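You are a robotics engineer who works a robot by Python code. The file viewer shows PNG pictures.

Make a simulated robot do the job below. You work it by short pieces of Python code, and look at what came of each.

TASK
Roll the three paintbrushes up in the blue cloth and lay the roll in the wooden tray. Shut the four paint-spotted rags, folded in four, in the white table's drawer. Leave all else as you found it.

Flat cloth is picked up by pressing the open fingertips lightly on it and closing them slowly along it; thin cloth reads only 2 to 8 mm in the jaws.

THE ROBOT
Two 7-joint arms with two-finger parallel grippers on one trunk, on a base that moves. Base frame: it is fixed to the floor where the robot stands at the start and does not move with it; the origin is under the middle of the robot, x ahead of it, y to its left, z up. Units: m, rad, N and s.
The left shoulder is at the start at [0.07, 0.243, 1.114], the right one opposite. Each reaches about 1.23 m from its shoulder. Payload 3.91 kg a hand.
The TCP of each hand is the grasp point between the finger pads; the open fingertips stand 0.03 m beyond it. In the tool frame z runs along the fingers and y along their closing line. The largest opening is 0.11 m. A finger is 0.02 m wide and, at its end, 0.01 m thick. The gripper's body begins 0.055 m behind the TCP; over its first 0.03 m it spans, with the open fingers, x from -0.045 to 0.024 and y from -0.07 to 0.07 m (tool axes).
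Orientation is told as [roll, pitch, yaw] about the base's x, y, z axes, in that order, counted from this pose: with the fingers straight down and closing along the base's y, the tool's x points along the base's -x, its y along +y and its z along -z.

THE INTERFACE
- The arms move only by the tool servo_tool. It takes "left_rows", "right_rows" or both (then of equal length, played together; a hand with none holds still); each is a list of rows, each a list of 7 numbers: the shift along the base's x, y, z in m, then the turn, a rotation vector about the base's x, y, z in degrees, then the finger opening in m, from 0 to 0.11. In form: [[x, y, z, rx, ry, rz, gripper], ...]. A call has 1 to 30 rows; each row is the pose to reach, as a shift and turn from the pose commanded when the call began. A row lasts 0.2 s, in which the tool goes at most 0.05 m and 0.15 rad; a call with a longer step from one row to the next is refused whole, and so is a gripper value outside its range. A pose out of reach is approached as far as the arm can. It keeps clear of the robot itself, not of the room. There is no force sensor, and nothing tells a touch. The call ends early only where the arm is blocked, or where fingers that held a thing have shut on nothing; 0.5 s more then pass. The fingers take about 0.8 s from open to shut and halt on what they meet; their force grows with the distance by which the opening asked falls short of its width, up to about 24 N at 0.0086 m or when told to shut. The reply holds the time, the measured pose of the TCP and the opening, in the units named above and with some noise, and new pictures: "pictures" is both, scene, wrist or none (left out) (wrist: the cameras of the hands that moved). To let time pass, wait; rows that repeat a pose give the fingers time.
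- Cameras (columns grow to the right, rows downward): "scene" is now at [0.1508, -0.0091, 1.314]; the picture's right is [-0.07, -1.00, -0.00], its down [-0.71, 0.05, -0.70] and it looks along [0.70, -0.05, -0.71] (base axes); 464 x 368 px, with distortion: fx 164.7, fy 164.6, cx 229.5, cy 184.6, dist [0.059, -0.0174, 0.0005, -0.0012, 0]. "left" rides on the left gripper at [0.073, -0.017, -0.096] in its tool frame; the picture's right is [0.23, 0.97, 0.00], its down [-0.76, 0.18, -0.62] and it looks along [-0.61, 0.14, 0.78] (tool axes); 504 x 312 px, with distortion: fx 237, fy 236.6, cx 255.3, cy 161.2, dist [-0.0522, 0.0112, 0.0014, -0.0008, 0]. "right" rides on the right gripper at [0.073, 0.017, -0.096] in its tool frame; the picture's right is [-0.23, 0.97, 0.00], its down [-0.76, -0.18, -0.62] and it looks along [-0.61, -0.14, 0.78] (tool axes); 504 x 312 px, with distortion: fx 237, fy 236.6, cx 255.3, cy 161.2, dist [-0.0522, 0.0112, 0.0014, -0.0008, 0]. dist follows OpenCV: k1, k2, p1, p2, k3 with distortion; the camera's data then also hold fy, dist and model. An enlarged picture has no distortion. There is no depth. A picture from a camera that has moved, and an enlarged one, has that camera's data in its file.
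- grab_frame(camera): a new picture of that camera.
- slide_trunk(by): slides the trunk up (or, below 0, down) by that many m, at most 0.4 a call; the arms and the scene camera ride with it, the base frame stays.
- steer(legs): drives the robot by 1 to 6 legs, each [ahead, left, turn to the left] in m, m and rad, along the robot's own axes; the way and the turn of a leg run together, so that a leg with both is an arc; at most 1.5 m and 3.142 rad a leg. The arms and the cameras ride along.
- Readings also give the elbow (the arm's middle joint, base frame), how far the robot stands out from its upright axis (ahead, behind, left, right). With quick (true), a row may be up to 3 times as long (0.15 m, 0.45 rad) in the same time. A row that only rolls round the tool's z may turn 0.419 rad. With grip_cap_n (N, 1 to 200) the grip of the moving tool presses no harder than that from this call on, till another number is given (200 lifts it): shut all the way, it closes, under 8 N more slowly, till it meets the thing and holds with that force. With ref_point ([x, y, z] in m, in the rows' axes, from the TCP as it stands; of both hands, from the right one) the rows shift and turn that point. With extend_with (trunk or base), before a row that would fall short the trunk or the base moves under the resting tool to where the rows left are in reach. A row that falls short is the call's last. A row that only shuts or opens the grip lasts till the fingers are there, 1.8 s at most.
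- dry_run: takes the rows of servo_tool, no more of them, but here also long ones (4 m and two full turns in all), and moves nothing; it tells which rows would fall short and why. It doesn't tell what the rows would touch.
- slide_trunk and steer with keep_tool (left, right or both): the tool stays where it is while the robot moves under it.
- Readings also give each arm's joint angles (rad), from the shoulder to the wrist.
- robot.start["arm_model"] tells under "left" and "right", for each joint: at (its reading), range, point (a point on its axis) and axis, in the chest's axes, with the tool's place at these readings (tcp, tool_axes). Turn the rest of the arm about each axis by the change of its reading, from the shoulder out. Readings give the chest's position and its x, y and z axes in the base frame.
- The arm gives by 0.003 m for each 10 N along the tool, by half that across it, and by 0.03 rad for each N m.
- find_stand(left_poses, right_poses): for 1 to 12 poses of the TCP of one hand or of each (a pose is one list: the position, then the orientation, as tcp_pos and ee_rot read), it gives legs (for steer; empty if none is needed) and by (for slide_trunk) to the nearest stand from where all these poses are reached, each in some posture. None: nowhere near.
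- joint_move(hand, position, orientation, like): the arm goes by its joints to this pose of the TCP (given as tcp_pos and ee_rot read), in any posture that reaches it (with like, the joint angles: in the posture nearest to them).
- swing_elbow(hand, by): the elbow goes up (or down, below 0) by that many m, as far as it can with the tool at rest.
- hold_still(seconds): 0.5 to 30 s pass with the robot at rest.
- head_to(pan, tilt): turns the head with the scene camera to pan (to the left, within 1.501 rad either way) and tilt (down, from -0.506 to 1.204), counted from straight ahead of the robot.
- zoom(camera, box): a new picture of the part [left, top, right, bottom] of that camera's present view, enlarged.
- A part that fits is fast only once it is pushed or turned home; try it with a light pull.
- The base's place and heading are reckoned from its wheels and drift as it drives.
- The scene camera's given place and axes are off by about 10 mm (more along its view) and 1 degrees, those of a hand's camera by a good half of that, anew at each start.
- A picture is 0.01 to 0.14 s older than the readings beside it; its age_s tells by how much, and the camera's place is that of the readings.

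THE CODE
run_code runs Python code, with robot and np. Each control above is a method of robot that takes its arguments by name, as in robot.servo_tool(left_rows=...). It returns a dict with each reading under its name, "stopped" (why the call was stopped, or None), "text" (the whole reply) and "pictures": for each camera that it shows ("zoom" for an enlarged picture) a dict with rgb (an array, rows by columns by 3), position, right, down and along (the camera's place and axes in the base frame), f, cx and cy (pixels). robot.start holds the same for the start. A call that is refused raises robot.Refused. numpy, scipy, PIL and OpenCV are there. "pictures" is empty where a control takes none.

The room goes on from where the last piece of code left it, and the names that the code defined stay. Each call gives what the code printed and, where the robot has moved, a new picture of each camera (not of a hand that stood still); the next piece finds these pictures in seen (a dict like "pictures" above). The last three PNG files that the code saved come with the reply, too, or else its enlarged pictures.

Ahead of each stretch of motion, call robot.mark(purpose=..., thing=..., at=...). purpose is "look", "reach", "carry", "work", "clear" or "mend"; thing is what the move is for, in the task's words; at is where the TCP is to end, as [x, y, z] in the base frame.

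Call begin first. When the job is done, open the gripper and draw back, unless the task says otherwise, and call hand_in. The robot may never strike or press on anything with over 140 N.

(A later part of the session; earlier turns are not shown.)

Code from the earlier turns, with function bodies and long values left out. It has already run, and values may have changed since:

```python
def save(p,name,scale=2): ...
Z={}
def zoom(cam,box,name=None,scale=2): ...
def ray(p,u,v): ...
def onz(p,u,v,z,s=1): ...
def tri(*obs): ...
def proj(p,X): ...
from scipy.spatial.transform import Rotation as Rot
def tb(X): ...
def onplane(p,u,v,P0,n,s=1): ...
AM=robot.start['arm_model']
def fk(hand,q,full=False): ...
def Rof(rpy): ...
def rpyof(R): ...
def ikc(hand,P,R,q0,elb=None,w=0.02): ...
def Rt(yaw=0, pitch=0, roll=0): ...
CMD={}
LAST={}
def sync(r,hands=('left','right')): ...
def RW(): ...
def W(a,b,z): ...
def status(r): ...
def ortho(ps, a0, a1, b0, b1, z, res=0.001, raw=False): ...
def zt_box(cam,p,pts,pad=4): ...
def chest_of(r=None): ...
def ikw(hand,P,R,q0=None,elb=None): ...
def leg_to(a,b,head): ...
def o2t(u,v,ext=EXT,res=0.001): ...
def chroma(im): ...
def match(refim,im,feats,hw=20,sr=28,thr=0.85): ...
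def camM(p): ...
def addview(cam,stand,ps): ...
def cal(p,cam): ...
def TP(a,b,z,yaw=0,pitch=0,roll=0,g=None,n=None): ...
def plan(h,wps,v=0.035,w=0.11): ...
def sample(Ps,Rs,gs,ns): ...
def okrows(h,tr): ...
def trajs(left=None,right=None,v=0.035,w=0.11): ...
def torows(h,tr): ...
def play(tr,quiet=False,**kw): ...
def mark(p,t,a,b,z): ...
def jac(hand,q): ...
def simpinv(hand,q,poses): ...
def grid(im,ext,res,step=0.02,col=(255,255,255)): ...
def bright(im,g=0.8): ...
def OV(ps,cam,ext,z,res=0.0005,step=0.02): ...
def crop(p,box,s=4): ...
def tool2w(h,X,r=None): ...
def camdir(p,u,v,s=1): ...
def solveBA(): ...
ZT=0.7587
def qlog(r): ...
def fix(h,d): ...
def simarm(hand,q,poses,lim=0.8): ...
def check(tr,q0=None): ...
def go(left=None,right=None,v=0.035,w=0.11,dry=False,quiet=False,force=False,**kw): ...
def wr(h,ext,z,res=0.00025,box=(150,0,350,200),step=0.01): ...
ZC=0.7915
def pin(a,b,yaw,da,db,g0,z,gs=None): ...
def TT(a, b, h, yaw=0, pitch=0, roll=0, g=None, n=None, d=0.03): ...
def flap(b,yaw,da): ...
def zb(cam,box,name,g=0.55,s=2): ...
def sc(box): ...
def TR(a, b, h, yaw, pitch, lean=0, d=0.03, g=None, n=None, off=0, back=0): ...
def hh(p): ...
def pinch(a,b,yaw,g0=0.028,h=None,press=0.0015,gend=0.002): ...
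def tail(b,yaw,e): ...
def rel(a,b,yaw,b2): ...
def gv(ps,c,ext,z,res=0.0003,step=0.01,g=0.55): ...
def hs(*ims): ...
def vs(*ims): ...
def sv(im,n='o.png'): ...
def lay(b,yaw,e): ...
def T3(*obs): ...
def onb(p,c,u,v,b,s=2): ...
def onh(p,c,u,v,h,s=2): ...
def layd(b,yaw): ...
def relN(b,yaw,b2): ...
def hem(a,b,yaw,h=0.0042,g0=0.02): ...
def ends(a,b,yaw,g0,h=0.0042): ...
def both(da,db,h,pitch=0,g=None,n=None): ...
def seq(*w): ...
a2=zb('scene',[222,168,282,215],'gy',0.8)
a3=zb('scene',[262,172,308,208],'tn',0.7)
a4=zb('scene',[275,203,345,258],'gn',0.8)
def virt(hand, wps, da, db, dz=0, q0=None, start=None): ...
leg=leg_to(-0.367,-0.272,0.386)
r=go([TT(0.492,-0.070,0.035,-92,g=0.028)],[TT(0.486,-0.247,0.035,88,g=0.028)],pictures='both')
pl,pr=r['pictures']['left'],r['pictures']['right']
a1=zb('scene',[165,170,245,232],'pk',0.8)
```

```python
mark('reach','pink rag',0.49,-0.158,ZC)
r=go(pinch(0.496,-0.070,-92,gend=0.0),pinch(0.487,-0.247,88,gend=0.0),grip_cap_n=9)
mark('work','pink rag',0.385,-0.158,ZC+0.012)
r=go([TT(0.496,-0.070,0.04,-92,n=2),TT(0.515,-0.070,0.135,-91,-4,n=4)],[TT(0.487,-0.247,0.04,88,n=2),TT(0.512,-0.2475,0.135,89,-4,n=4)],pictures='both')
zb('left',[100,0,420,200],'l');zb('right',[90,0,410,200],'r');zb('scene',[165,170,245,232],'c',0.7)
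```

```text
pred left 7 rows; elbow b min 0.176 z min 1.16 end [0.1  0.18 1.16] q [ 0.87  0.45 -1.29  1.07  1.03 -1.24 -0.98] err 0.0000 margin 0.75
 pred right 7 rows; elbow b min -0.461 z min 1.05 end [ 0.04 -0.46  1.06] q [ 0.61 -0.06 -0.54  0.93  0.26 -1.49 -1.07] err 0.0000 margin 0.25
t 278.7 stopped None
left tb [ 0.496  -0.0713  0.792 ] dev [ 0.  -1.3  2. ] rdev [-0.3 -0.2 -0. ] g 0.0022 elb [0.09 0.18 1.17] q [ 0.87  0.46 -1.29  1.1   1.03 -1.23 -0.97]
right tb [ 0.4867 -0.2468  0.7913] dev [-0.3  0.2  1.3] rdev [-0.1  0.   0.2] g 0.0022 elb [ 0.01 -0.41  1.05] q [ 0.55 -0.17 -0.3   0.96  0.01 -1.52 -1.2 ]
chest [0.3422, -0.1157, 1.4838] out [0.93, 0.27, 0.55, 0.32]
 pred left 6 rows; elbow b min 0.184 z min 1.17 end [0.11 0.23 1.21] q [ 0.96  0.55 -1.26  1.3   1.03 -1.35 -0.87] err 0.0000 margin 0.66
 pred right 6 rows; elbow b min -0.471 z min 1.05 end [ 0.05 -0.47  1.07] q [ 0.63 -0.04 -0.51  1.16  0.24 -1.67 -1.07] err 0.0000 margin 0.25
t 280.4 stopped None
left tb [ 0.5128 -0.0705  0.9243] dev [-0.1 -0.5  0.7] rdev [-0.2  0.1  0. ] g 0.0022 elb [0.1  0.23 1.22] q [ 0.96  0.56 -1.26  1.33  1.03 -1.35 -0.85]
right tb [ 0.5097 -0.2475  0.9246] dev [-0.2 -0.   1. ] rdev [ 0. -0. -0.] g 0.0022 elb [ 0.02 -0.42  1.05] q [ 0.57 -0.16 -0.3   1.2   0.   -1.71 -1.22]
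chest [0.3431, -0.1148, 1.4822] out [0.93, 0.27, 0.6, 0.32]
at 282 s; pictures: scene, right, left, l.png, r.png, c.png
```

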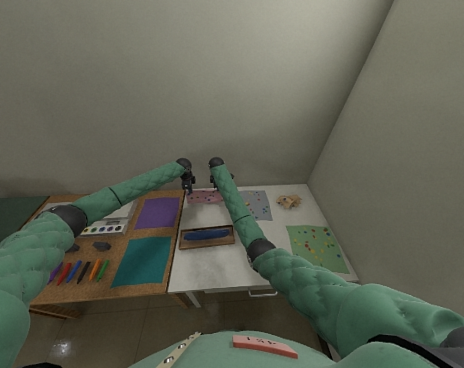

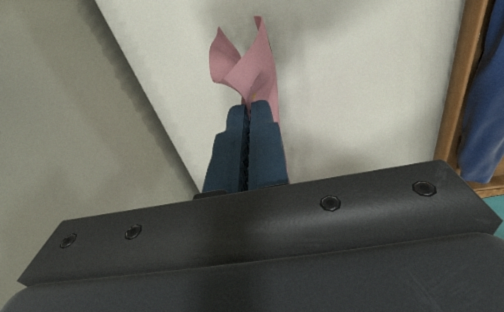

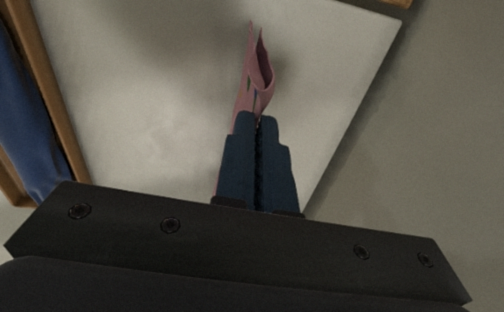

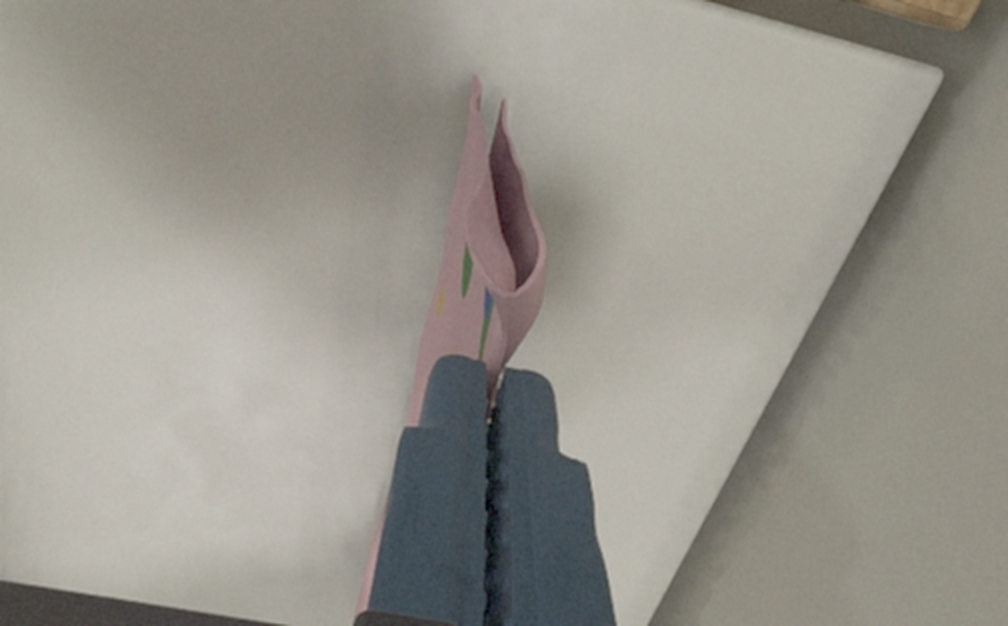

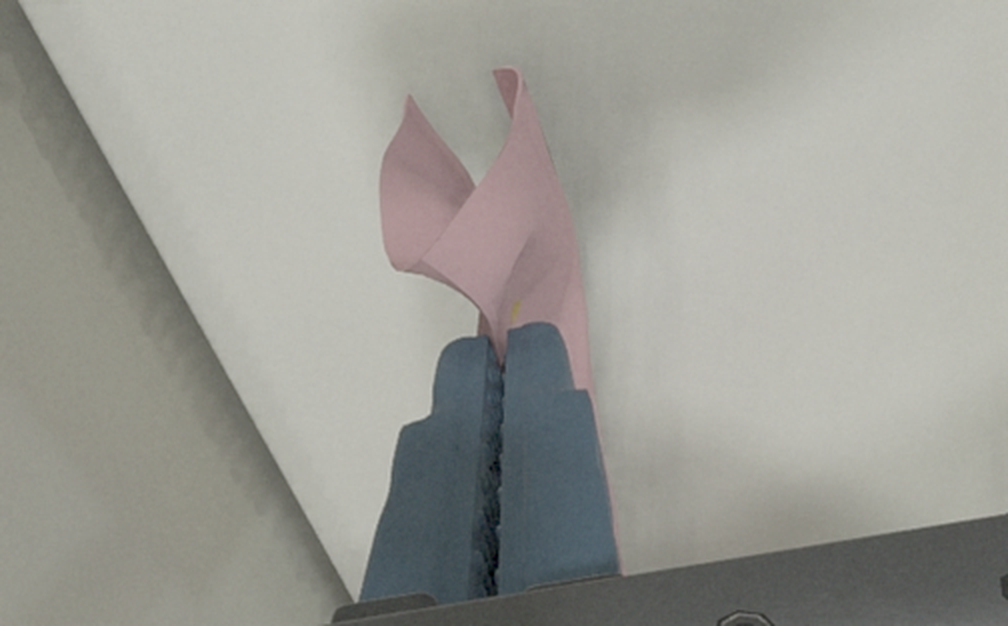

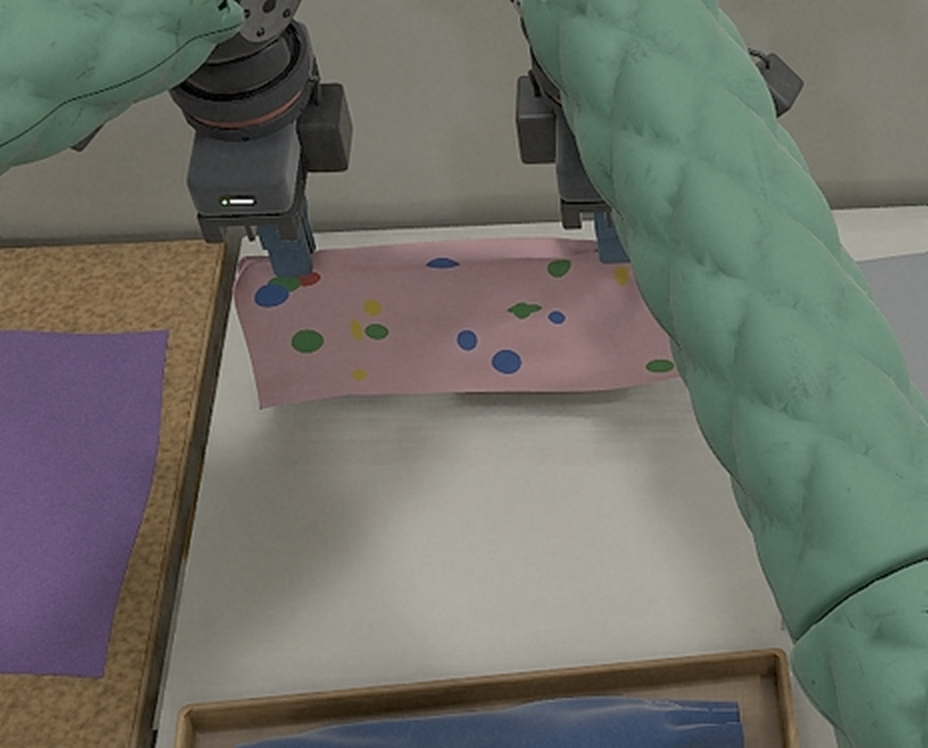

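```python
def lay(a0,b,yaw,aend,p=-30,hend=0.014,db=0):
    d=a0-aend
    return [TT(a0-0.08*d,b+0.08*db,0.110,yaw,p*0.25,n=2),TT(a0-0.36*d,b+0.36*db,0.082,yaw,p*0.5,n=2),TT(a0-0.66*d,b+0.66*db,0.048,yaw,p*0.8,n=2),TT(a0-0.90*d,b+0.9*db,hend+0.008,yaw,p,n=2),TT(aend,b+db,hend,yaw,p,n=2)]
def letgo(a,b,yaw,p=-30,hend=0.014):
    s,c=np.sin(np.radians(p)),np.cos(np.radians(p))
    return [TT(a,b,hend,yaw,p,g=0.014,n=1),TT(a+0.004*s,b,hend+0.002,yaw,p,g=0.018,n=1),TT(a+0.04*s,b,hend+0.03*c,yaw,p*0.85,g=0.022,n=2)]
r=go(lay(0.515,-0.070,-90,0.385),lay(0.512,-0.2475,90,0.385),quiet=True)
mark('reach','gray rag',0.48,-0.456,ZC+0.035)
r=go(letgo(0.385,-0.070,-90)+[TT(0.40,-0.2,0.08,-90,-12,g=0.028),TT(0.482,-0.358,0.035,-90,0)],letgo(0.385,-0.2475,90)+[TT(0.40,-0.39,0.08,90,-12,g=0.028),TT(0.480,-0.556,0.035,90,0)],pictures='both')
pl,pr=r['pictures']['left'],r['pictures']['right']
a1=zb('scene',[170,175,250,235],'pk',0.8)
sv(vs(gv([a1],'scene',(0.32,0.66,-0.62,0.0),ZT+0.003,0.0007,0.02,0.8),hs(gv([pl],'left',(0.32,0.66,-0.5,-0.2),ZT+0.003,0.0007,0.02,0.7),gv([pr],'right',(0.32,0.66,-0.72,-0.42),ZT+0.003,0.0007,0.02,0.7))),'o.png')
```

```text
pred left 10 rows; elbow b min 0.230 z min 1.14 end [-0.01  0.3   1.14] q [ 0.66  0.7  -1.33  1.63  0.34 -1.   -0.38] err 0.0000 margin 0.69
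 pred right 10 rows; elbow b min -0.521 z min 0.96 end [-0.14 -0.52  0.96] q [ 0.22  0.06 -0.6   1.5  -0.13 -1.21 -0.94] err 0.0000 margin 0.26
 pred left 15 rows; elbow b min -0.024 z min 1.14 end [ 0.14 -0.02  1.15] q [ 0.9   0.07 -1.29  0.91  0.9  -1.33 -0.74] err 0.0000 margin 0.47
 pred right 15 rows; elbow b min -0.625 z min 0.96 end [-0.02 -0.62  1.04] q [ 0.49  0.23 -0.29  1.17  0.34 -1.6  -1.41] err 0.0000 margin 0.37
t 289.2 stopped None
left tb [ 0.4823 -0.3596  0.8235] dev [ 0.3 -1.6 -0.2] rdev [-0.1 -0.1 -0.1] g 0.0288 elb [ 0.13 -0.01  1.16] q [ 0.9   0.1  -1.29  0.97  0.9  -1.34 -0.72]
right tb [ 0.4801 -0.557   0.8234] dev [ 0.1 -1.  -0.3] rdev [0.2 0.  0.3] g 0.0282 elb [-0.03 -0.59  1.02] q [ 0.46  0.16 -0.16  1.22  0.21 -1.64 -1.48]
chest [0.3461, -0.1207, 1.4833] out [0.91, 0.27, 0.35, 0.39]
at 289 s; pictures: scene, right, left, pk.png, o.png
```

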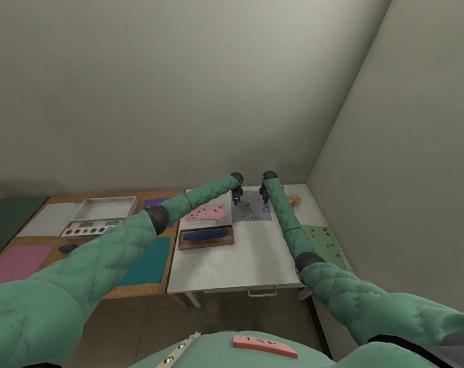

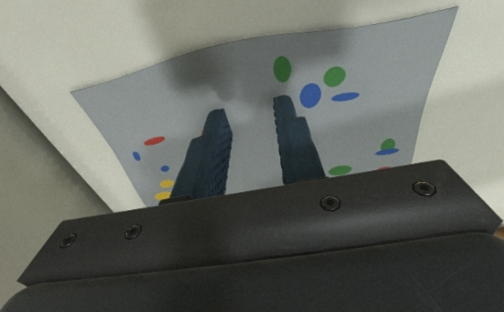

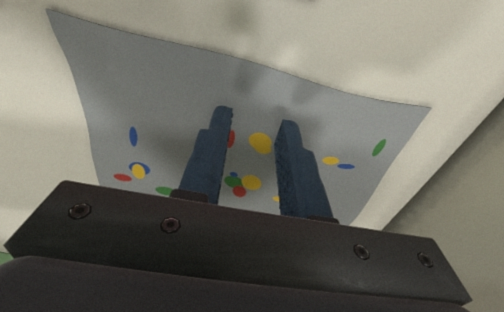

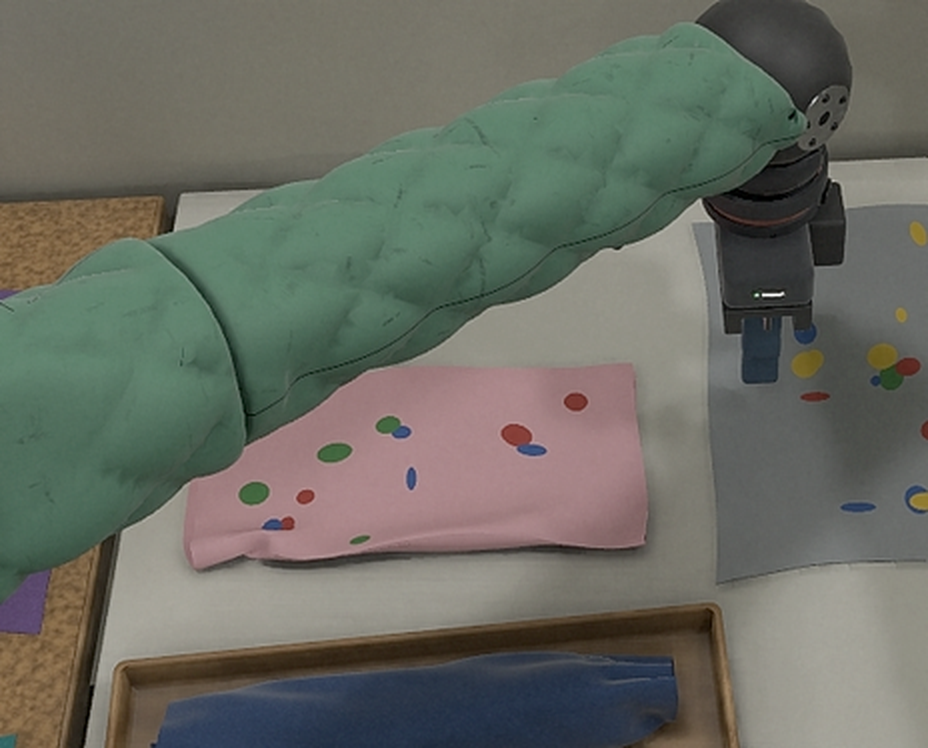

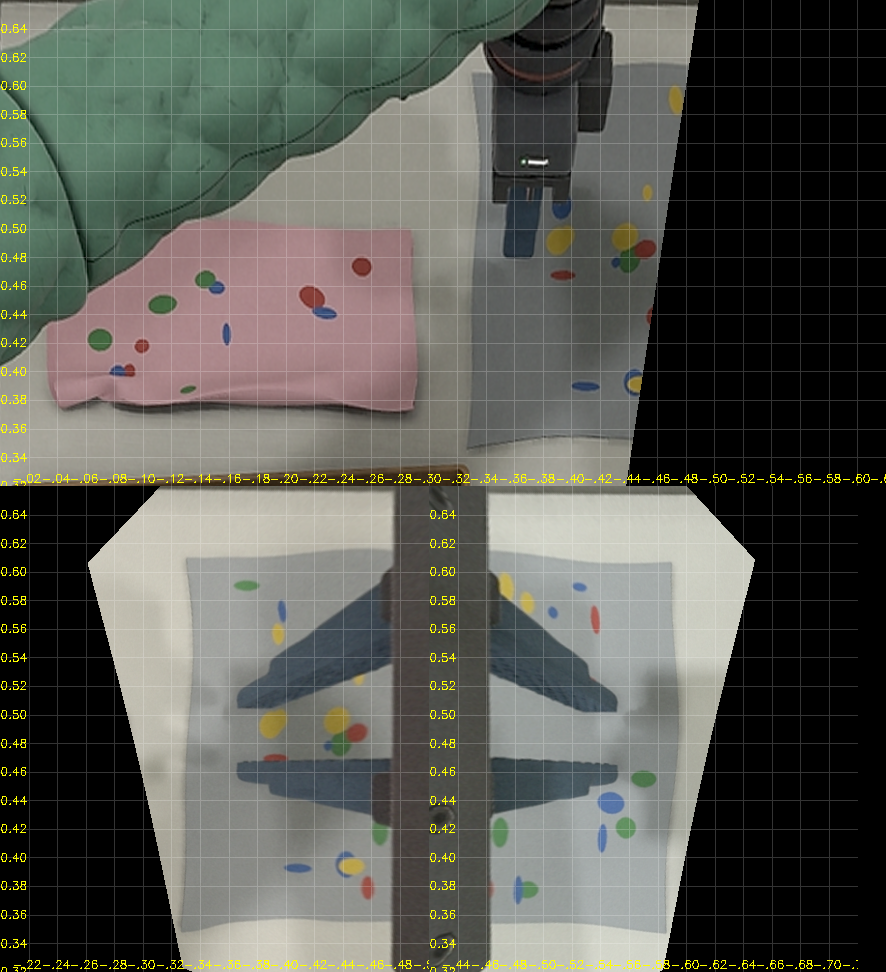

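```python
r=go(pinch(0.482,-0.360,-90,gend=0.0),pinch(0.479,-0.560,90,gend=0.0),grip_cap_n=9)
assert r['left_gripper']>0.001 and r['right_gripper']>0.001 if 'left_gripper' in r else True
mark('work','gray rag',0.36,-0.46,ZC+0.012)
L=[TT(0.482,-0.360,0.04,-90,n=2),TT(0.502,-0.360,0.132,-90,-4,n=4)];R_=[TT(0.479,-0.560,0.04,90,n=2),TT(0.501,-0.560,0.132,90,-4,n=4)]
r=go(L+lay(0.502,-0.360,-90,0.368,-40),R_+lay(0.501,-0.560,90,0.368,-40),pictures='both')
print([k for k in r])
zb('left',[100,0,420,200],'l');zb('right',[90,0,410,200],'r');zb('scene',[215,175,295,235],'c',0.7)
```

```text
pred left 7 rows; elbow b min -0.040 z min 1.15 end [ 0.13 -0.04  1.15] q [ 0.88  0.05 -1.3   0.85  0.9  -1.28 -0.77] err 0.0000 margin 0.45
 pred right 7 rows; elbow b min -0.592 z min 1.02 end [-0.02 -0.59  1.02] q [ 0.47  0.15 -0.16  1.12  0.21 -1.56 -1.49] err 0.0000 margin 0.41
t 293.8 stopped None
left tb [ 0.4828 -0.3619  0.792 ] dev [ 0.8 -1.9  2. ] rdev [ 0.3 -0.1  0.1] g 0.0024 elb [ 0.13 -0.03  1.15] q [ 0.88  0.06 -1.29  0.88  0.88 -1.29 -0.75]
right tb [ 0.4792 -0.5603  0.7914] dev [ 0.2 -0.3  1.4] rdev [0.  0.  0.3] g 0.0024 elb [-0.03 -0.59  1.02] q [ 0.46  0.15 -0.15  1.15  0.2  -1.58 -1.5 ]
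chest [0.344, -0.1209, 1.4824] out [0.91, 0.27, 0.33, 0.39]
 pred left 16 rows; elbow b min -0.031 z min 1.08 end [0.06 0.09 1.08] q [ 0.71  0.29 -1.5   1.48  0.04 -1.19 -0.08] err 0.0000 margin 0.47
 pred right 16 rows; elbow b min -0.642 z min 0.96 end [-0.27 -0.64  0.96] q [-0.02  0.25 -0.16  1.68  0.1  -0.93 -1.35] err 0.0000 margin 0.28
t 298.2 stopped None
left tb [ 0.348  -0.3601  0.7965] dev [-0.7 -0.1  0.8] rdev [ 0.  -0.1  0.1] g 0.0024 elb [0.05 0.09 1.09] q [ 0.72  0.3  -1.51  1.49  0.04 -1.2  -0.07]
right tb [ 0.3471 -0.5601  0.7963] dev [-1.6 -0.1  0.6] rdev [0.2 0.2 0.1] g 0.0022 elb [-0.28 -0.61  0.95] q [-0.03  0.18 -0.09  1.69  0.09 -0.94 -1.44]
chest [0.3407, -0.1216, 1.4826] out [0.74, 0.27, 0.44, 0.41]
['stopped', 'text', 'clock', 'left_tcp_pos', 'left_ee_rot', 'left_grip_width', 'left_joint angles', 'left_elbow', 'right_tcp_pos', 'right_ee_rot', 'right_grip_width', 'right_joint angles', 'right_elbow', "left joints allow a turn about the tool's z of", "right joints allow a turn about the tool's z of", 'trunk travel left (down, up)', 'robot x, y, heading', 'stands out', 'chest position', 'chest axes', 'head pan, tilt', 'pictures']
at 298 s; pictures: scene, right, left, l.png, r.png, c.png
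```

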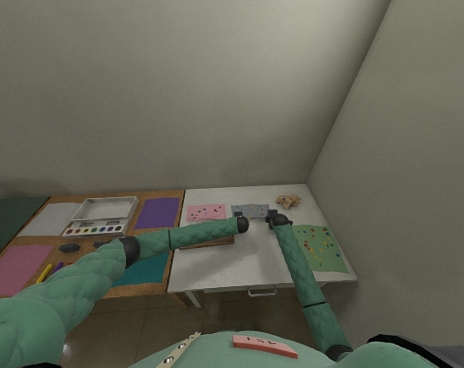

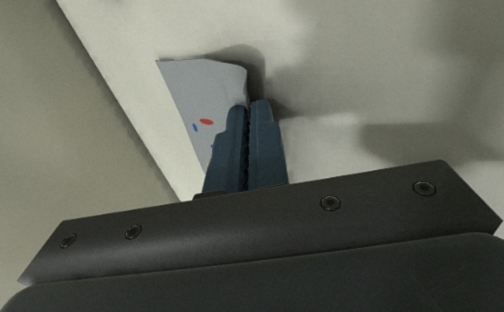

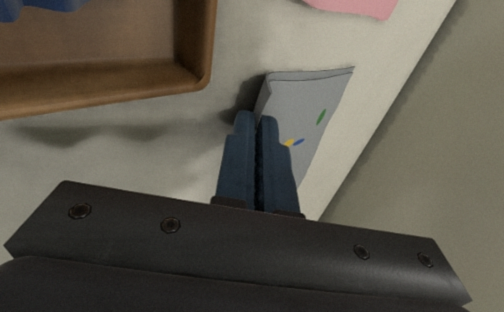

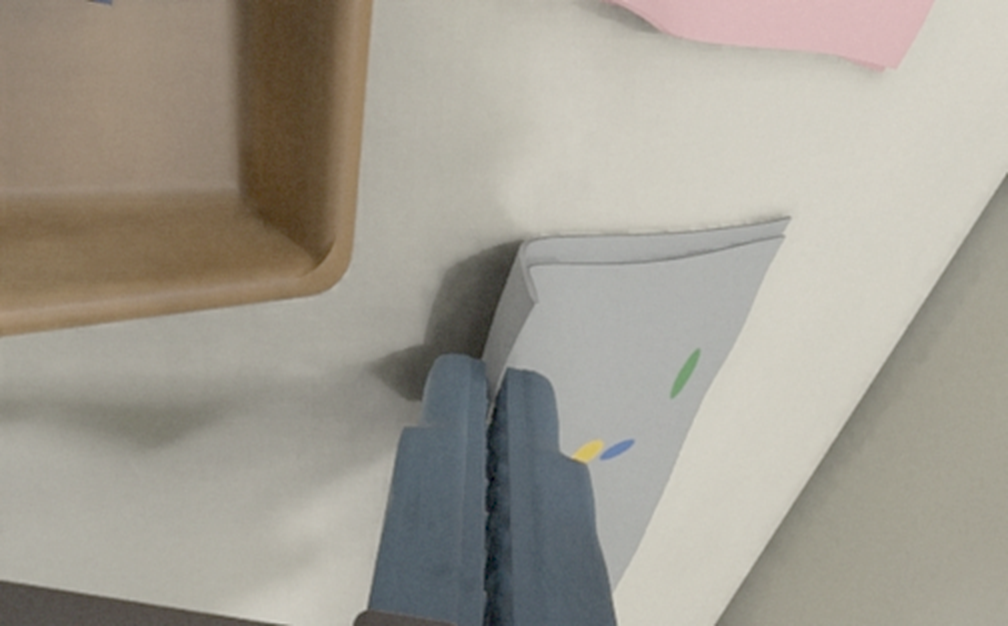

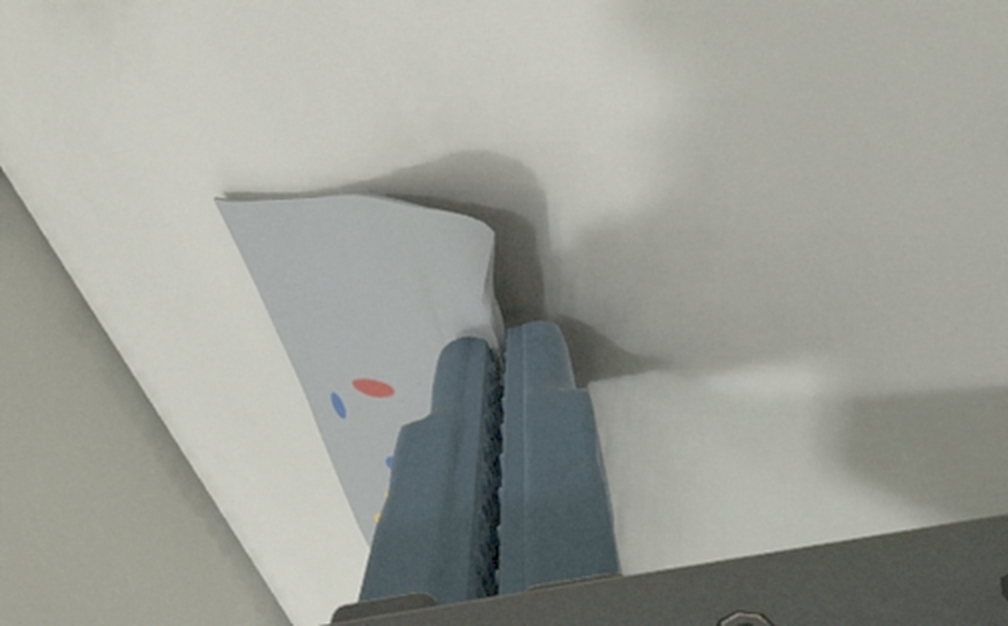

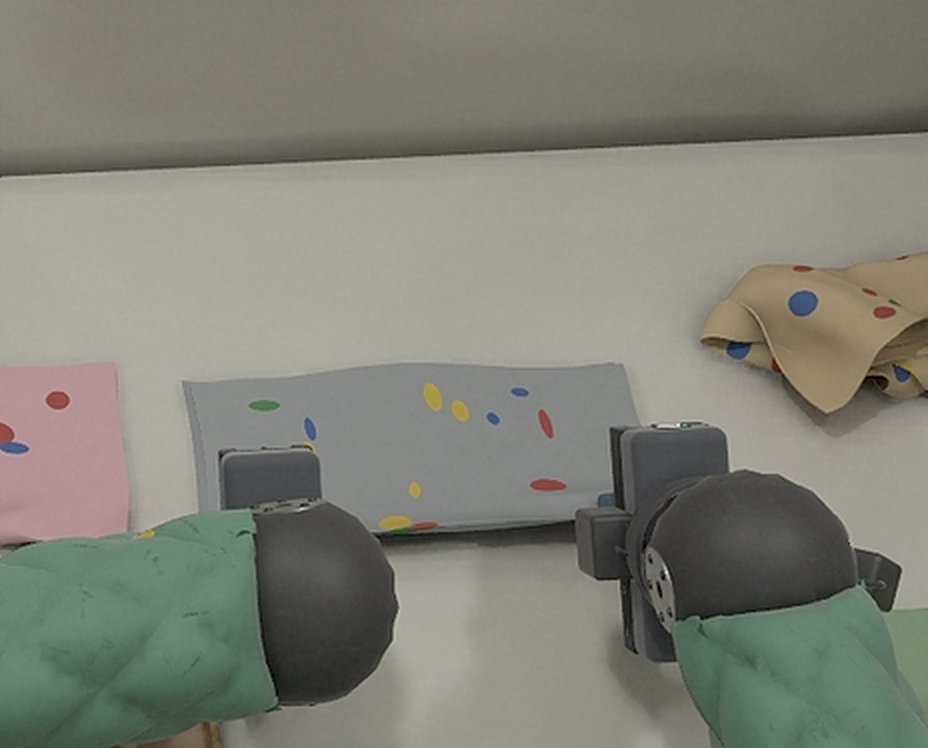

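```python
def TL(a,b,h,yaw,pitch=0,lean=0,g=None,n=None,d=0.03):
    # lean>0: top of the hand leans to the left (+b), about the table's depth axis; then pitch
    R=RW()@Rot.from_euler('y',pitch,degrees=True).as_matrix()@Rot.from_euler('x',-lean,degrees=True).as_matrix()@Rt(yaw,0,0)
    return dict(P=W(a,b,ZT+h)-d*R[:,2],R=R,g=g,n=n)
w=TL(0.2,-0.8,0.0,90,0,18);print(tb(w['P']),tb(w['P']+w['R']@np.array([0.1,0.017,-0.096])))
w=TL(0.2,-0.8,0.0,90,-30,0);w2=TT(0.2,-0.8,0,90,-30);print(np.abs(w['R']-w2['R']).max())
L=letgo(0.368,-0.360,-90,-40)+[TL(0.27,-0.5,0.07,-92,-15,8,g=0.028),TL(0.176,-0.674,0.035,-94,0,17)]
R_=letgo(0.368,-0.560,90,-40)+[TL(0.265,-0.695,0.07,88,-15,8,g=0.028),TL(0.164,-0.853,0.035,86,0,17)]
r=go(L,R_,dry=True)
```

```text
[ 0.2    -0.7907  0.7872] [ 0.183  -0.8562  0.9094]
0.0
 pred left 15 rows; elbow b min -0.133 z min 1.07 end [ 0.04 -0.13  1.07] q [ 0.66 -0.12 -1.42  1.25  0.71 -1.21 -0.32] err 0.0000 margin 0.28
 pred right 15 rows; elbow b min -0.773 z min 0.95 end [-0.34 -0.77  1.01] q [-0.16  0.49  0.1   1.76  0.21 -1.62 -1.51] err 0.0000 margin 0.38
15 rows every row is in reach
at 298 s; pictures: scene
```

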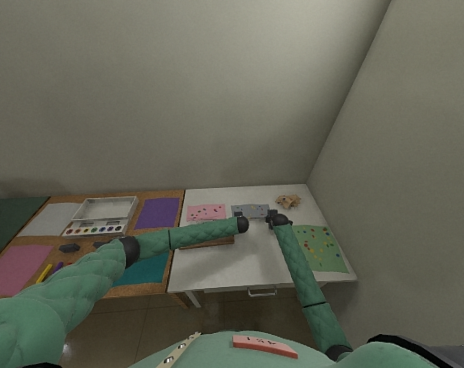

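```python
def TL(a,b,h,yaw,pitch=0,lean=0,g=None,n=None,d=0.03):
    y0=90*round(yaw/90)
    R=RW()@Rot.from_euler('z',yaw-y0,degrees=True).as_matrix()@Rot.from_euler('y',pitch,degrees=True).as_matrix()@Rot.from_euler('x',-lean,degrees=True).as_matrix()@Rt(y0,0,0)
    return dict(P=W(a,b,ZT+h)-d*R[:,2],R=R,g=g,n=n)
assert np.abs(TL(0,0,0,86)['R']-TT(0,0,0,86)['R']).max()<1e-9
mark('reach','green rag',0.17,-0.76,ZC+0.035)
L=letgo(0.368,-0.360,-90,-40)+[TL(0.27,-0.5,0.07,-92,-15,8,g=0.028),TL(0.176,-0.674,0.035,-94,0,17)]
R_=letgo(0.368,-0.560,90,-40)+[TL(0.265,-0.695,0.07,88,-15,8,g=0.028),TL(0.164,-0.850,0.035,86,0,17)]
r=go(L,R_,pictures='both')
pl,pr=r['pictures']['left'],r['pictures']['right']
a1=zb('scene',[215,180,315,235],'c',0.7)
sv(hs(gv([pl],'left',(0.0,0.34,-0.82,-0.58),ZT+0.003,0.0006,0.02,0.7),gv([pr],'right',(0.0,0.34,-0.98,-0.72),ZT+0.003,0.0006,0.02,0.7)),'o.png')
```

```text
pred left 15 rows; elbow b min -0.134 z min 1.07 end [ 0.04 -0.13  1.07] q [ 0.67 -0.13 -1.41  1.24  0.74 -1.22 -0.33] err 0.0000 margin 0.28
 pred right 15 rows; elbow b min -0.775 z min 0.95 end [-0.33 -0.77  1.01] q [-0.15  0.5   0.08  1.76  0.21 -1.65 -1.51] err 0.0000 margin 0.36
t 301.9 stopped None
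left tb [ 0.176  -0.6656  0.8231] dev [-0.6 -0.3  0.7] rdev [ 0.3 -0.1  0.1] g 0.0284 elb [ 0.03 -0.13  1.06] q [ 0.65 -0.12 -1.39  1.27  0.71 -1.24 -0.34]
right tb [ 0.1632 -0.8424  0.8232] dev [-1.4 -1.2  0.8] rdev [ 0.3 -0.1  0.2] g 0.0284 elb [-0.34 -0.77  1.  ] q [-0.16  0.48  0.11  1.79  0.19 -1.66 -1.52]
chest [0.3418, -0.1288, 1.4825] out [0.6, 0.27, 0.31, 0.63]
at 302 s; pictures: scene, right, left, c.png, o.png
```

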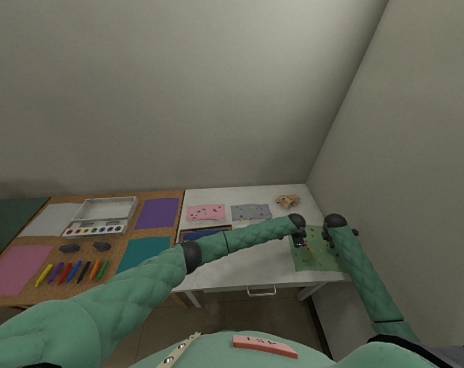

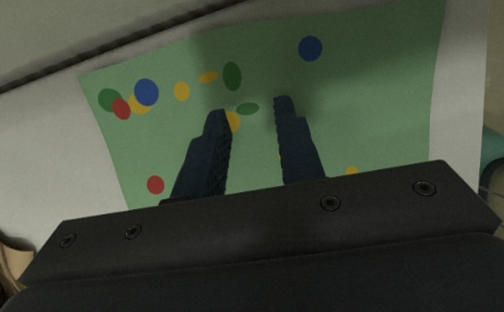

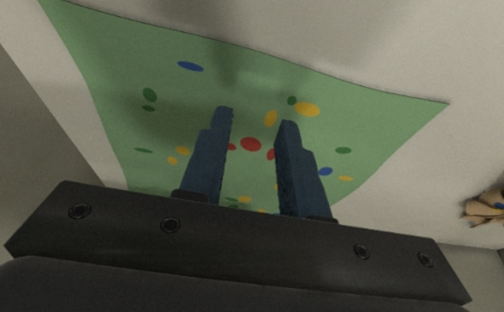

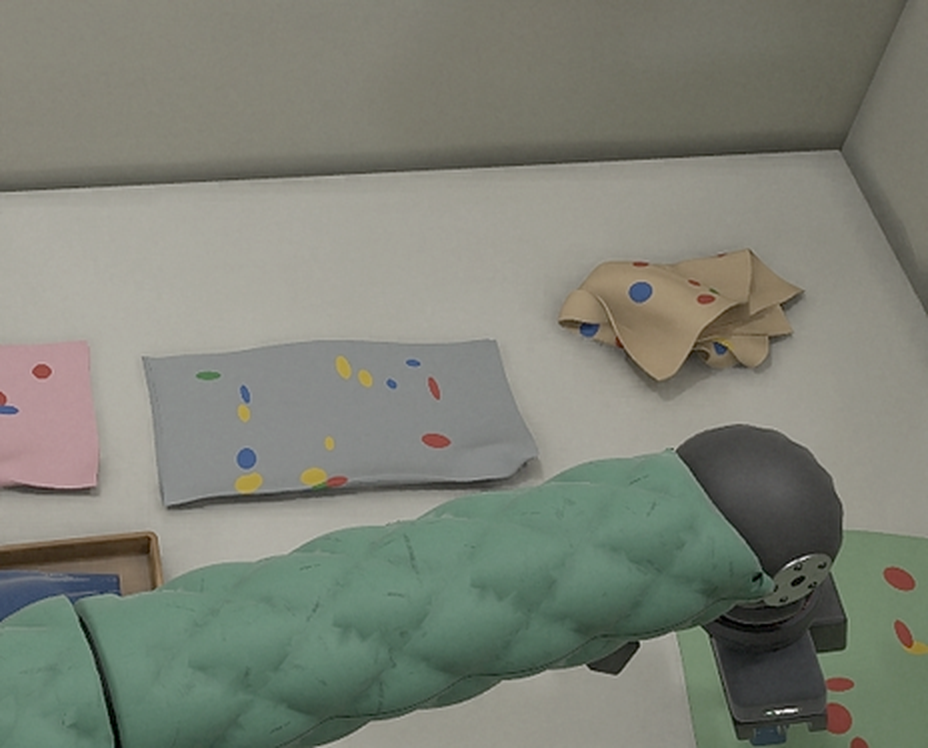

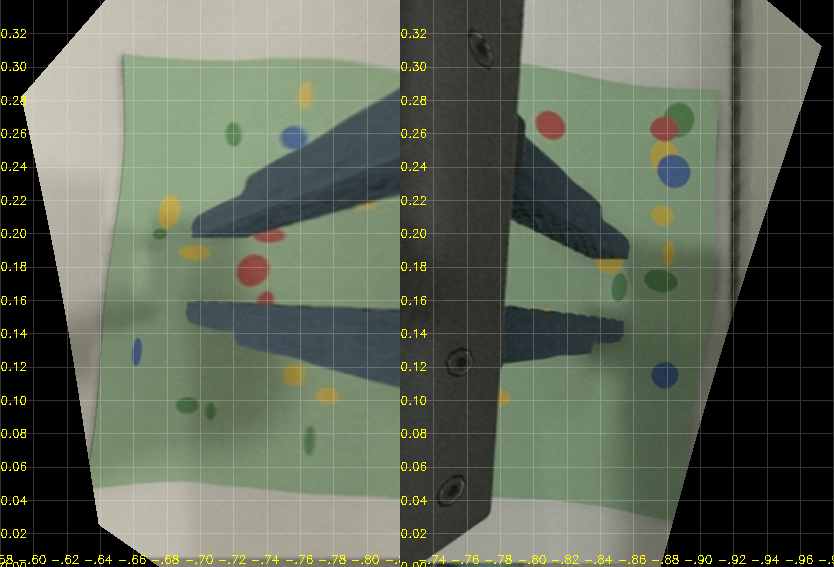

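```python
def pinchL(a,b,yaw,lean,g0=0.028,h=0.0033):
    return [TL(a,b,h+0.008,yaw,0,lean,g=g0,n=2),TL(a,b,h,yaw,0,lean,n=2)]+[TL(a,b,h,yaw,0,lean,g=g,n=1) for g in (g0*0.7,g0*0.42,0.0)]
r=go(pinchL(0.177,-0.680,-94,17),pinchL(0.163,-0.852,86,17),grip_cap_n=9)
def layL(a0,b,yaw,aend,lean,p=-35,hend=0.015,db=0):
    d=a0-aend
    return [TL(a0-0.08*d,b+0.08*db,0.110,yaw,p*0.25,lean,n=2),TL(a0-0.36*d,b+0.36*db,0.082,yaw,p*0.5,lean,n=2),TL(a0-0.66*d,b+0.66*db,0.048,yaw,p*0.8,lean,n=2),TL(a0-0.90*d,b+0.9*db,hend+0.008,yaw,p,lean,n=2),TL(aend,b+db,hend,yaw,p,lean,n=2)]
Lu=[TL(0.18,-0.679,0.04,-94,0,17,n=2),TL(0.27,-0.668,0.134,-90,-4,17,n=5)];Ru=[TL(0.166,-0.851,0.04,86,0,17,n=2),TL(0.27,-0.8405,0.134,90,-4,17,n=5)]
Ld=layL(0.27,-0.668,-90,0.135,17);Rd=layL(0.27,-0.8405,90,0.135,17)
r=go(Lu+Ld,Ru+Rd,dry=True)
```

```text
pred left 7 rows; elbow b min -0.147 z min 1.07 end [ 0.04 -0.15  1.08] q [ 0.68 -0.14 -1.47  1.17  0.78 -1.14 -0.34] err 0.0000 margin 0.26
 pred right 7 rows; elbow b min -0.771 z min 1.00 end [-0.33 -0.77  1.  ] q [-0.15  0.48  0.07  1.71  0.18 -1.6  -1.51] err 0.0000 margin 0.38
t 306.5 stopped None
left tb [ 0.1774 -0.6715  0.7932] dev [-0.2 -0.3  2.5] rdev [-0.4 -0.2  0. ] g 0.0022 elb [ 0.02 -0.14  1.06] q [ 0.64 -0.14 -1.4   1.19  0.71 -1.18 -0.36]
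right tb [ 0.1626 -0.8434  0.7926] dev [-1.  -0.1  1.9] rdev [ 0.4 -0.1  0.1] g 0.0 elb [-0.34 -0.76  1.  ] q [-0.16  0.46  0.1   1.73  0.18 -1.6  -1.53]
chest [0.3408, -0.127, 1.4826] out [0.61, 0.27, 0.31, 0.63]
 pred left 17 rows; elbow b min -0.144 z min 1.05 end [ 0.02 -0.11  1.05] q [ 0.64 -0.08 -1.71  1.4   0.   -1.18  0.15] err 0.0000 margin 0.26
 pred right 17 rows; elbow b min -0.827 z min 1.00 end [-0.48 -0.77  1.04] q [-0.46  0.48  0.13  1.88  0.08 -0.89 -1.28] err 0.0000 margin 0.27
17 rows every row is in reach
at 307 s; pictures: scene, right, left
```

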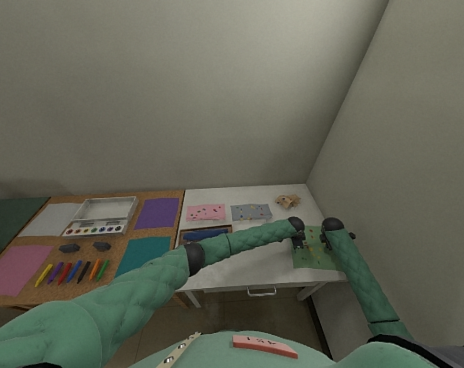

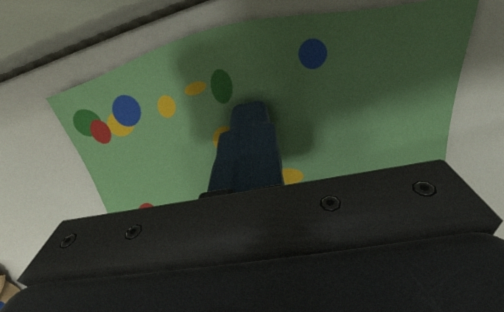

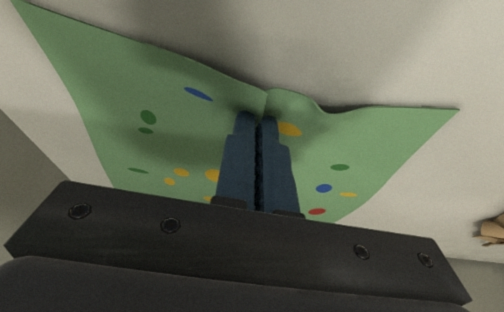

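```python
zb('left',[140,30,380,190],'l',0.5);zb('right',[140,30,380,190],'r',0.45);zb('scene',[275,205,365,277],'c',0.6)
```

```text
at 307 s; pictures: l.png, r.png, c.png
```

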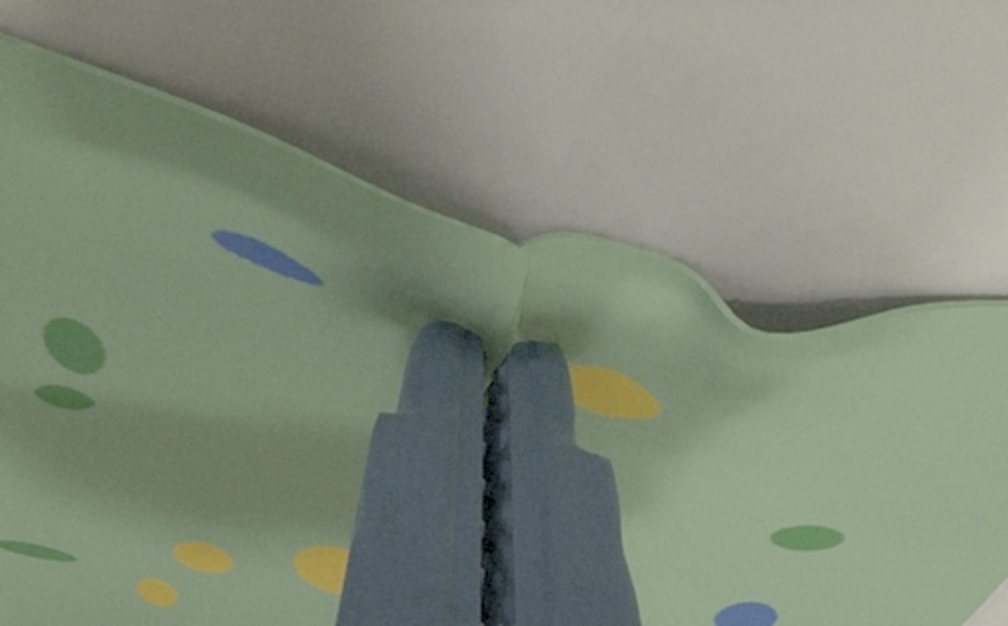

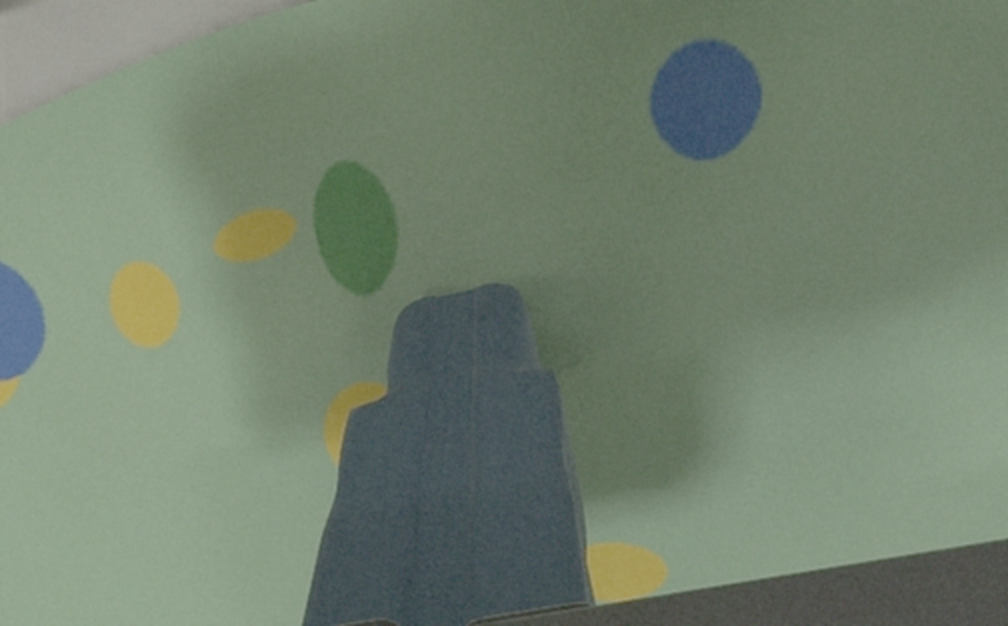

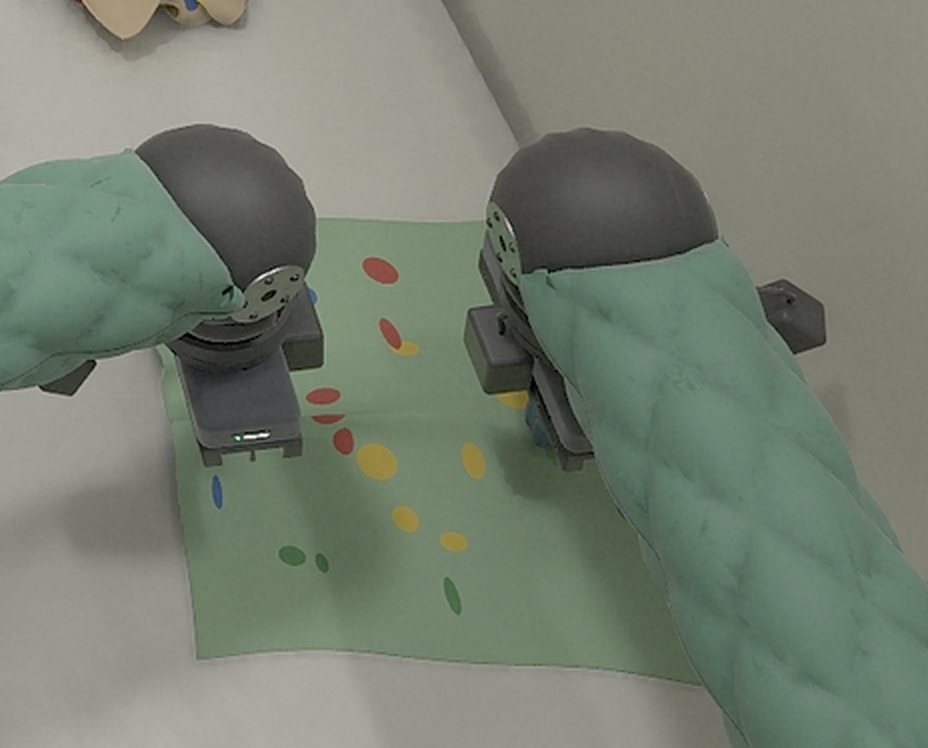

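```python
mark('mend','green rag',0.168,-0.785,ZC+0.02)
L=[TL(0.177,-0.680,0.0075,-94,0,17,n=2),TL(0.183,-0.59,0.009,-94,0,17,n=6)]
R_=[TL(0.163,-0.848,0.022,86,0,17,g=0.012,n=2),TL(0.170,-0.785,0.024,86,0,0,g=0.028,n=6)]
r=go(L,R_,pictures='both')
pl,pr=r['pictures']['left'],r['pictures']['right']
a1=zb('scene',[255,205,345,277],'c',0.6)
sv(hs(gv([pl],'left',(0.0,0.34,-0.76,-0.5),ZT+0.003,0.0006,0.02,0.7),gv([pr],'right',(0.0,0.34,-0.9,-0.64),ZT+0.003,0.0006,0.02,0.7)),'o.png')
```

```text
pred left 8 rows; elbow b min -0.148 z min 1.07 end [ 0.05 -0.05  1.07] q [ 0.68  0.03 -1.46  1.36  0.78 -1.17 -0.33] err 0.0000 margin 0.26
 pred right 8 rows; elbow b min -0.767 z min 1.00 end [-0.33 -0.76  1.  ] q [-0.14  0.46  0.11  1.76  0.47 -1.64 -1.51] err 0.0000 margin 0.36
t 308.6 stopped None
left tb [ 0.1832 -0.5808  0.7974] dev [-0.4  0.4  1. ] rdev [-0.2 -0.1  0. ] g 0.0022 elb [ 0.02 -0.05  1.05] q [ 0.62  0.03 -1.39  1.38  0.72 -1.21 -0.37]
right tb [ 0.169  -0.7853  0.8137] dev [-1.  -0.3  1. ] rdev [0.  0.2 0.2] g 0.028 elb [-0.33 -0.73  0.99] q [-0.14  0.4   0.17  1.78  0.41 -1.68 -1.58]
chest [0.3407, -0.1248, 1.4831] out [0.61, 0.27, 0.31, 0.61]
at 309 s; pictures: scene, right, left, c.png, o.png
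```

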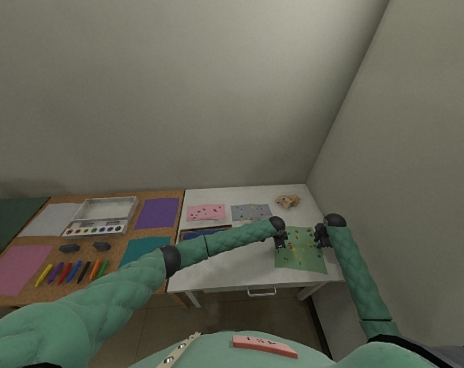

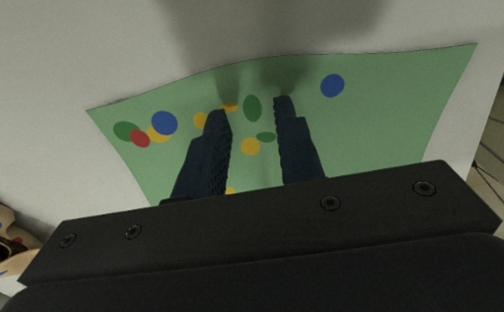

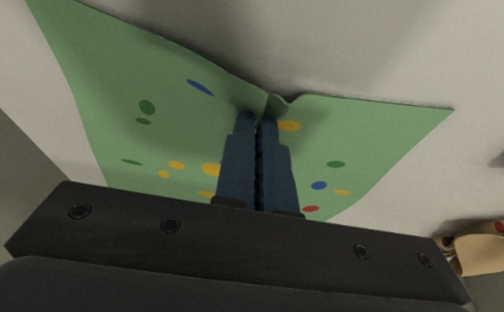

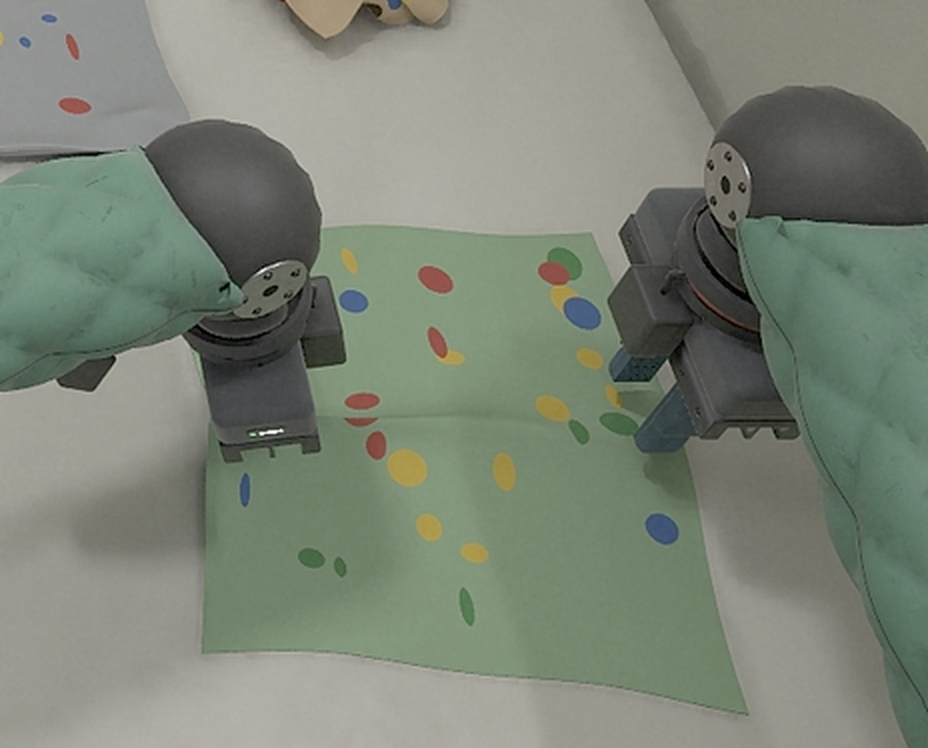

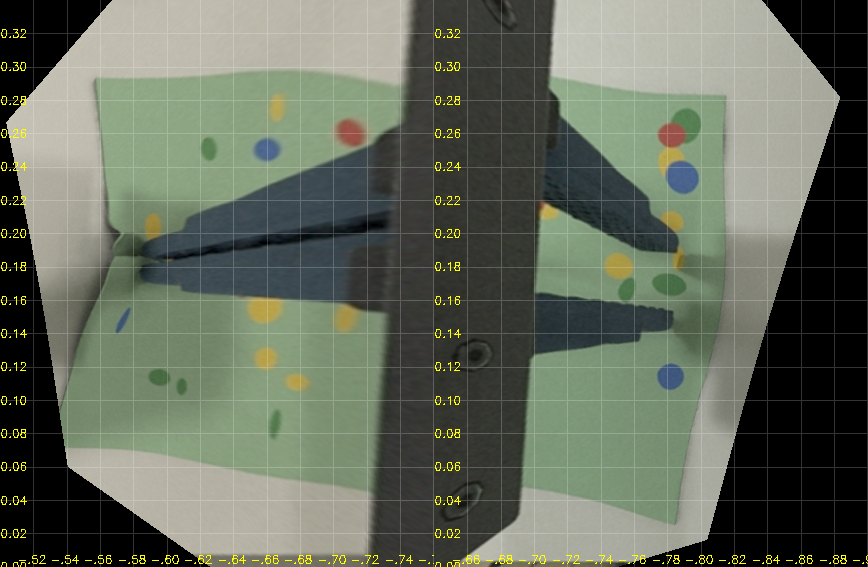

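```python
mark('reach','green rag',0.158,-0.778,ZC)
r=go(None,pinch(0.158,-0.778,84,gend=0.0),grip_cap_n=9)
assert r['right_grip_width']>0.001
mark('work','green rag',0.13,-0.62,ZC+0.012)
Lu=[TL(0.186,-0.588,0.04,-94,0,17,n=2),TL(0.28,-0.525,0.134,-90,-4,17,n=5)];Ru=[TT(0.162,-0.776,0.04,84,n=2),TT(0.28,-0.7145,0.134,90,-4,n=5)]
Ld=layL(0.28,-0.525,-90,0.145,17);Rd=layL(0.28,-0.7145,90,0.145,0)
r=go(Lu+Ld,Ru+Rd,pictures='both')
zb('left',[100,0,420,200],'l');zb('right',[90,0,410,200],'r');zb('scene',[245,200,335,272],'c',0.7)
```

```text
pred right 7 rows; elbow b min -0.749 z min 0.99 end [-0.34 -0.75  1.  ] q [-0.17  0.44  0.11  1.74  0.45 -1.61 -1.49] err 0.0000 margin 0.36
t 312.8 stopped None
left tb [ 0.1833 -0.5814  0.7973] dev [-0.3 -0.1  0.9] rdev [-0.2 -0.2  0. ] g 0.0022 elb [ 0.02 -0.05  1.05] q [ 0.62  0.03 -1.39  1.38  0.72 -1.22 -0.37]
right tb [ 0.1566 -0.7782  0.7914] dev [-1.4 -0.2  1.4] rdev [-0.1  0.   0.3] g 0.0024 elb [-0.35 -0.72  0.98] q [-0.17  0.37  0.17  1.77  0.39 -1.64 -1.56]
chest [0.3406, -0.1257, 1.483] out [0.61, 0.27, 0.31, 0.6]
 pred left 17 rows; elbow b min -0.054 z min 1.02 end [-0.03  0.03  1.02] q [ 0.52  0.19 -1.55  1.66 -0.08 -1.17 -0.01] err 0.0000 margin 0.43
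 pred right 17 rows; elbow b min -0.815 z min 0.99 end [-0.47 -0.78  1.04] q [-0.45  0.51  0.01  1.95  0.34 -0.86 -1.35] err 0.0000 margin 0.25
t 316.7 stopped None
left tb [ 0.1281 -0.5163  0.7982] dev [-0.4 -0.1  1. ] rdev [ 0.3  0.1 -0.2] g 0.0022 elb [-0.03  0.04  1.02] q [ 0.52  0.19 -1.55  1.67 -0.09 -1.18 -0.01]
right tb [ 0.1267 -0.7144  0.7993] dev [-1.1  0.1  1. ] rdev [ 0.2 -0.  -0.1] g 0.0024 elb [-0.48 -0.66  1.  ] q [-0.43  0.25  0.2   1.96  0.37 -0.96 -1.68]
chest [0.3376, -0.1253, 1.4834] out [0.52, 0.27, 0.37, 0.54]
at 317 s; pictures: scene, right, left, l.png, r.png, c.png
```

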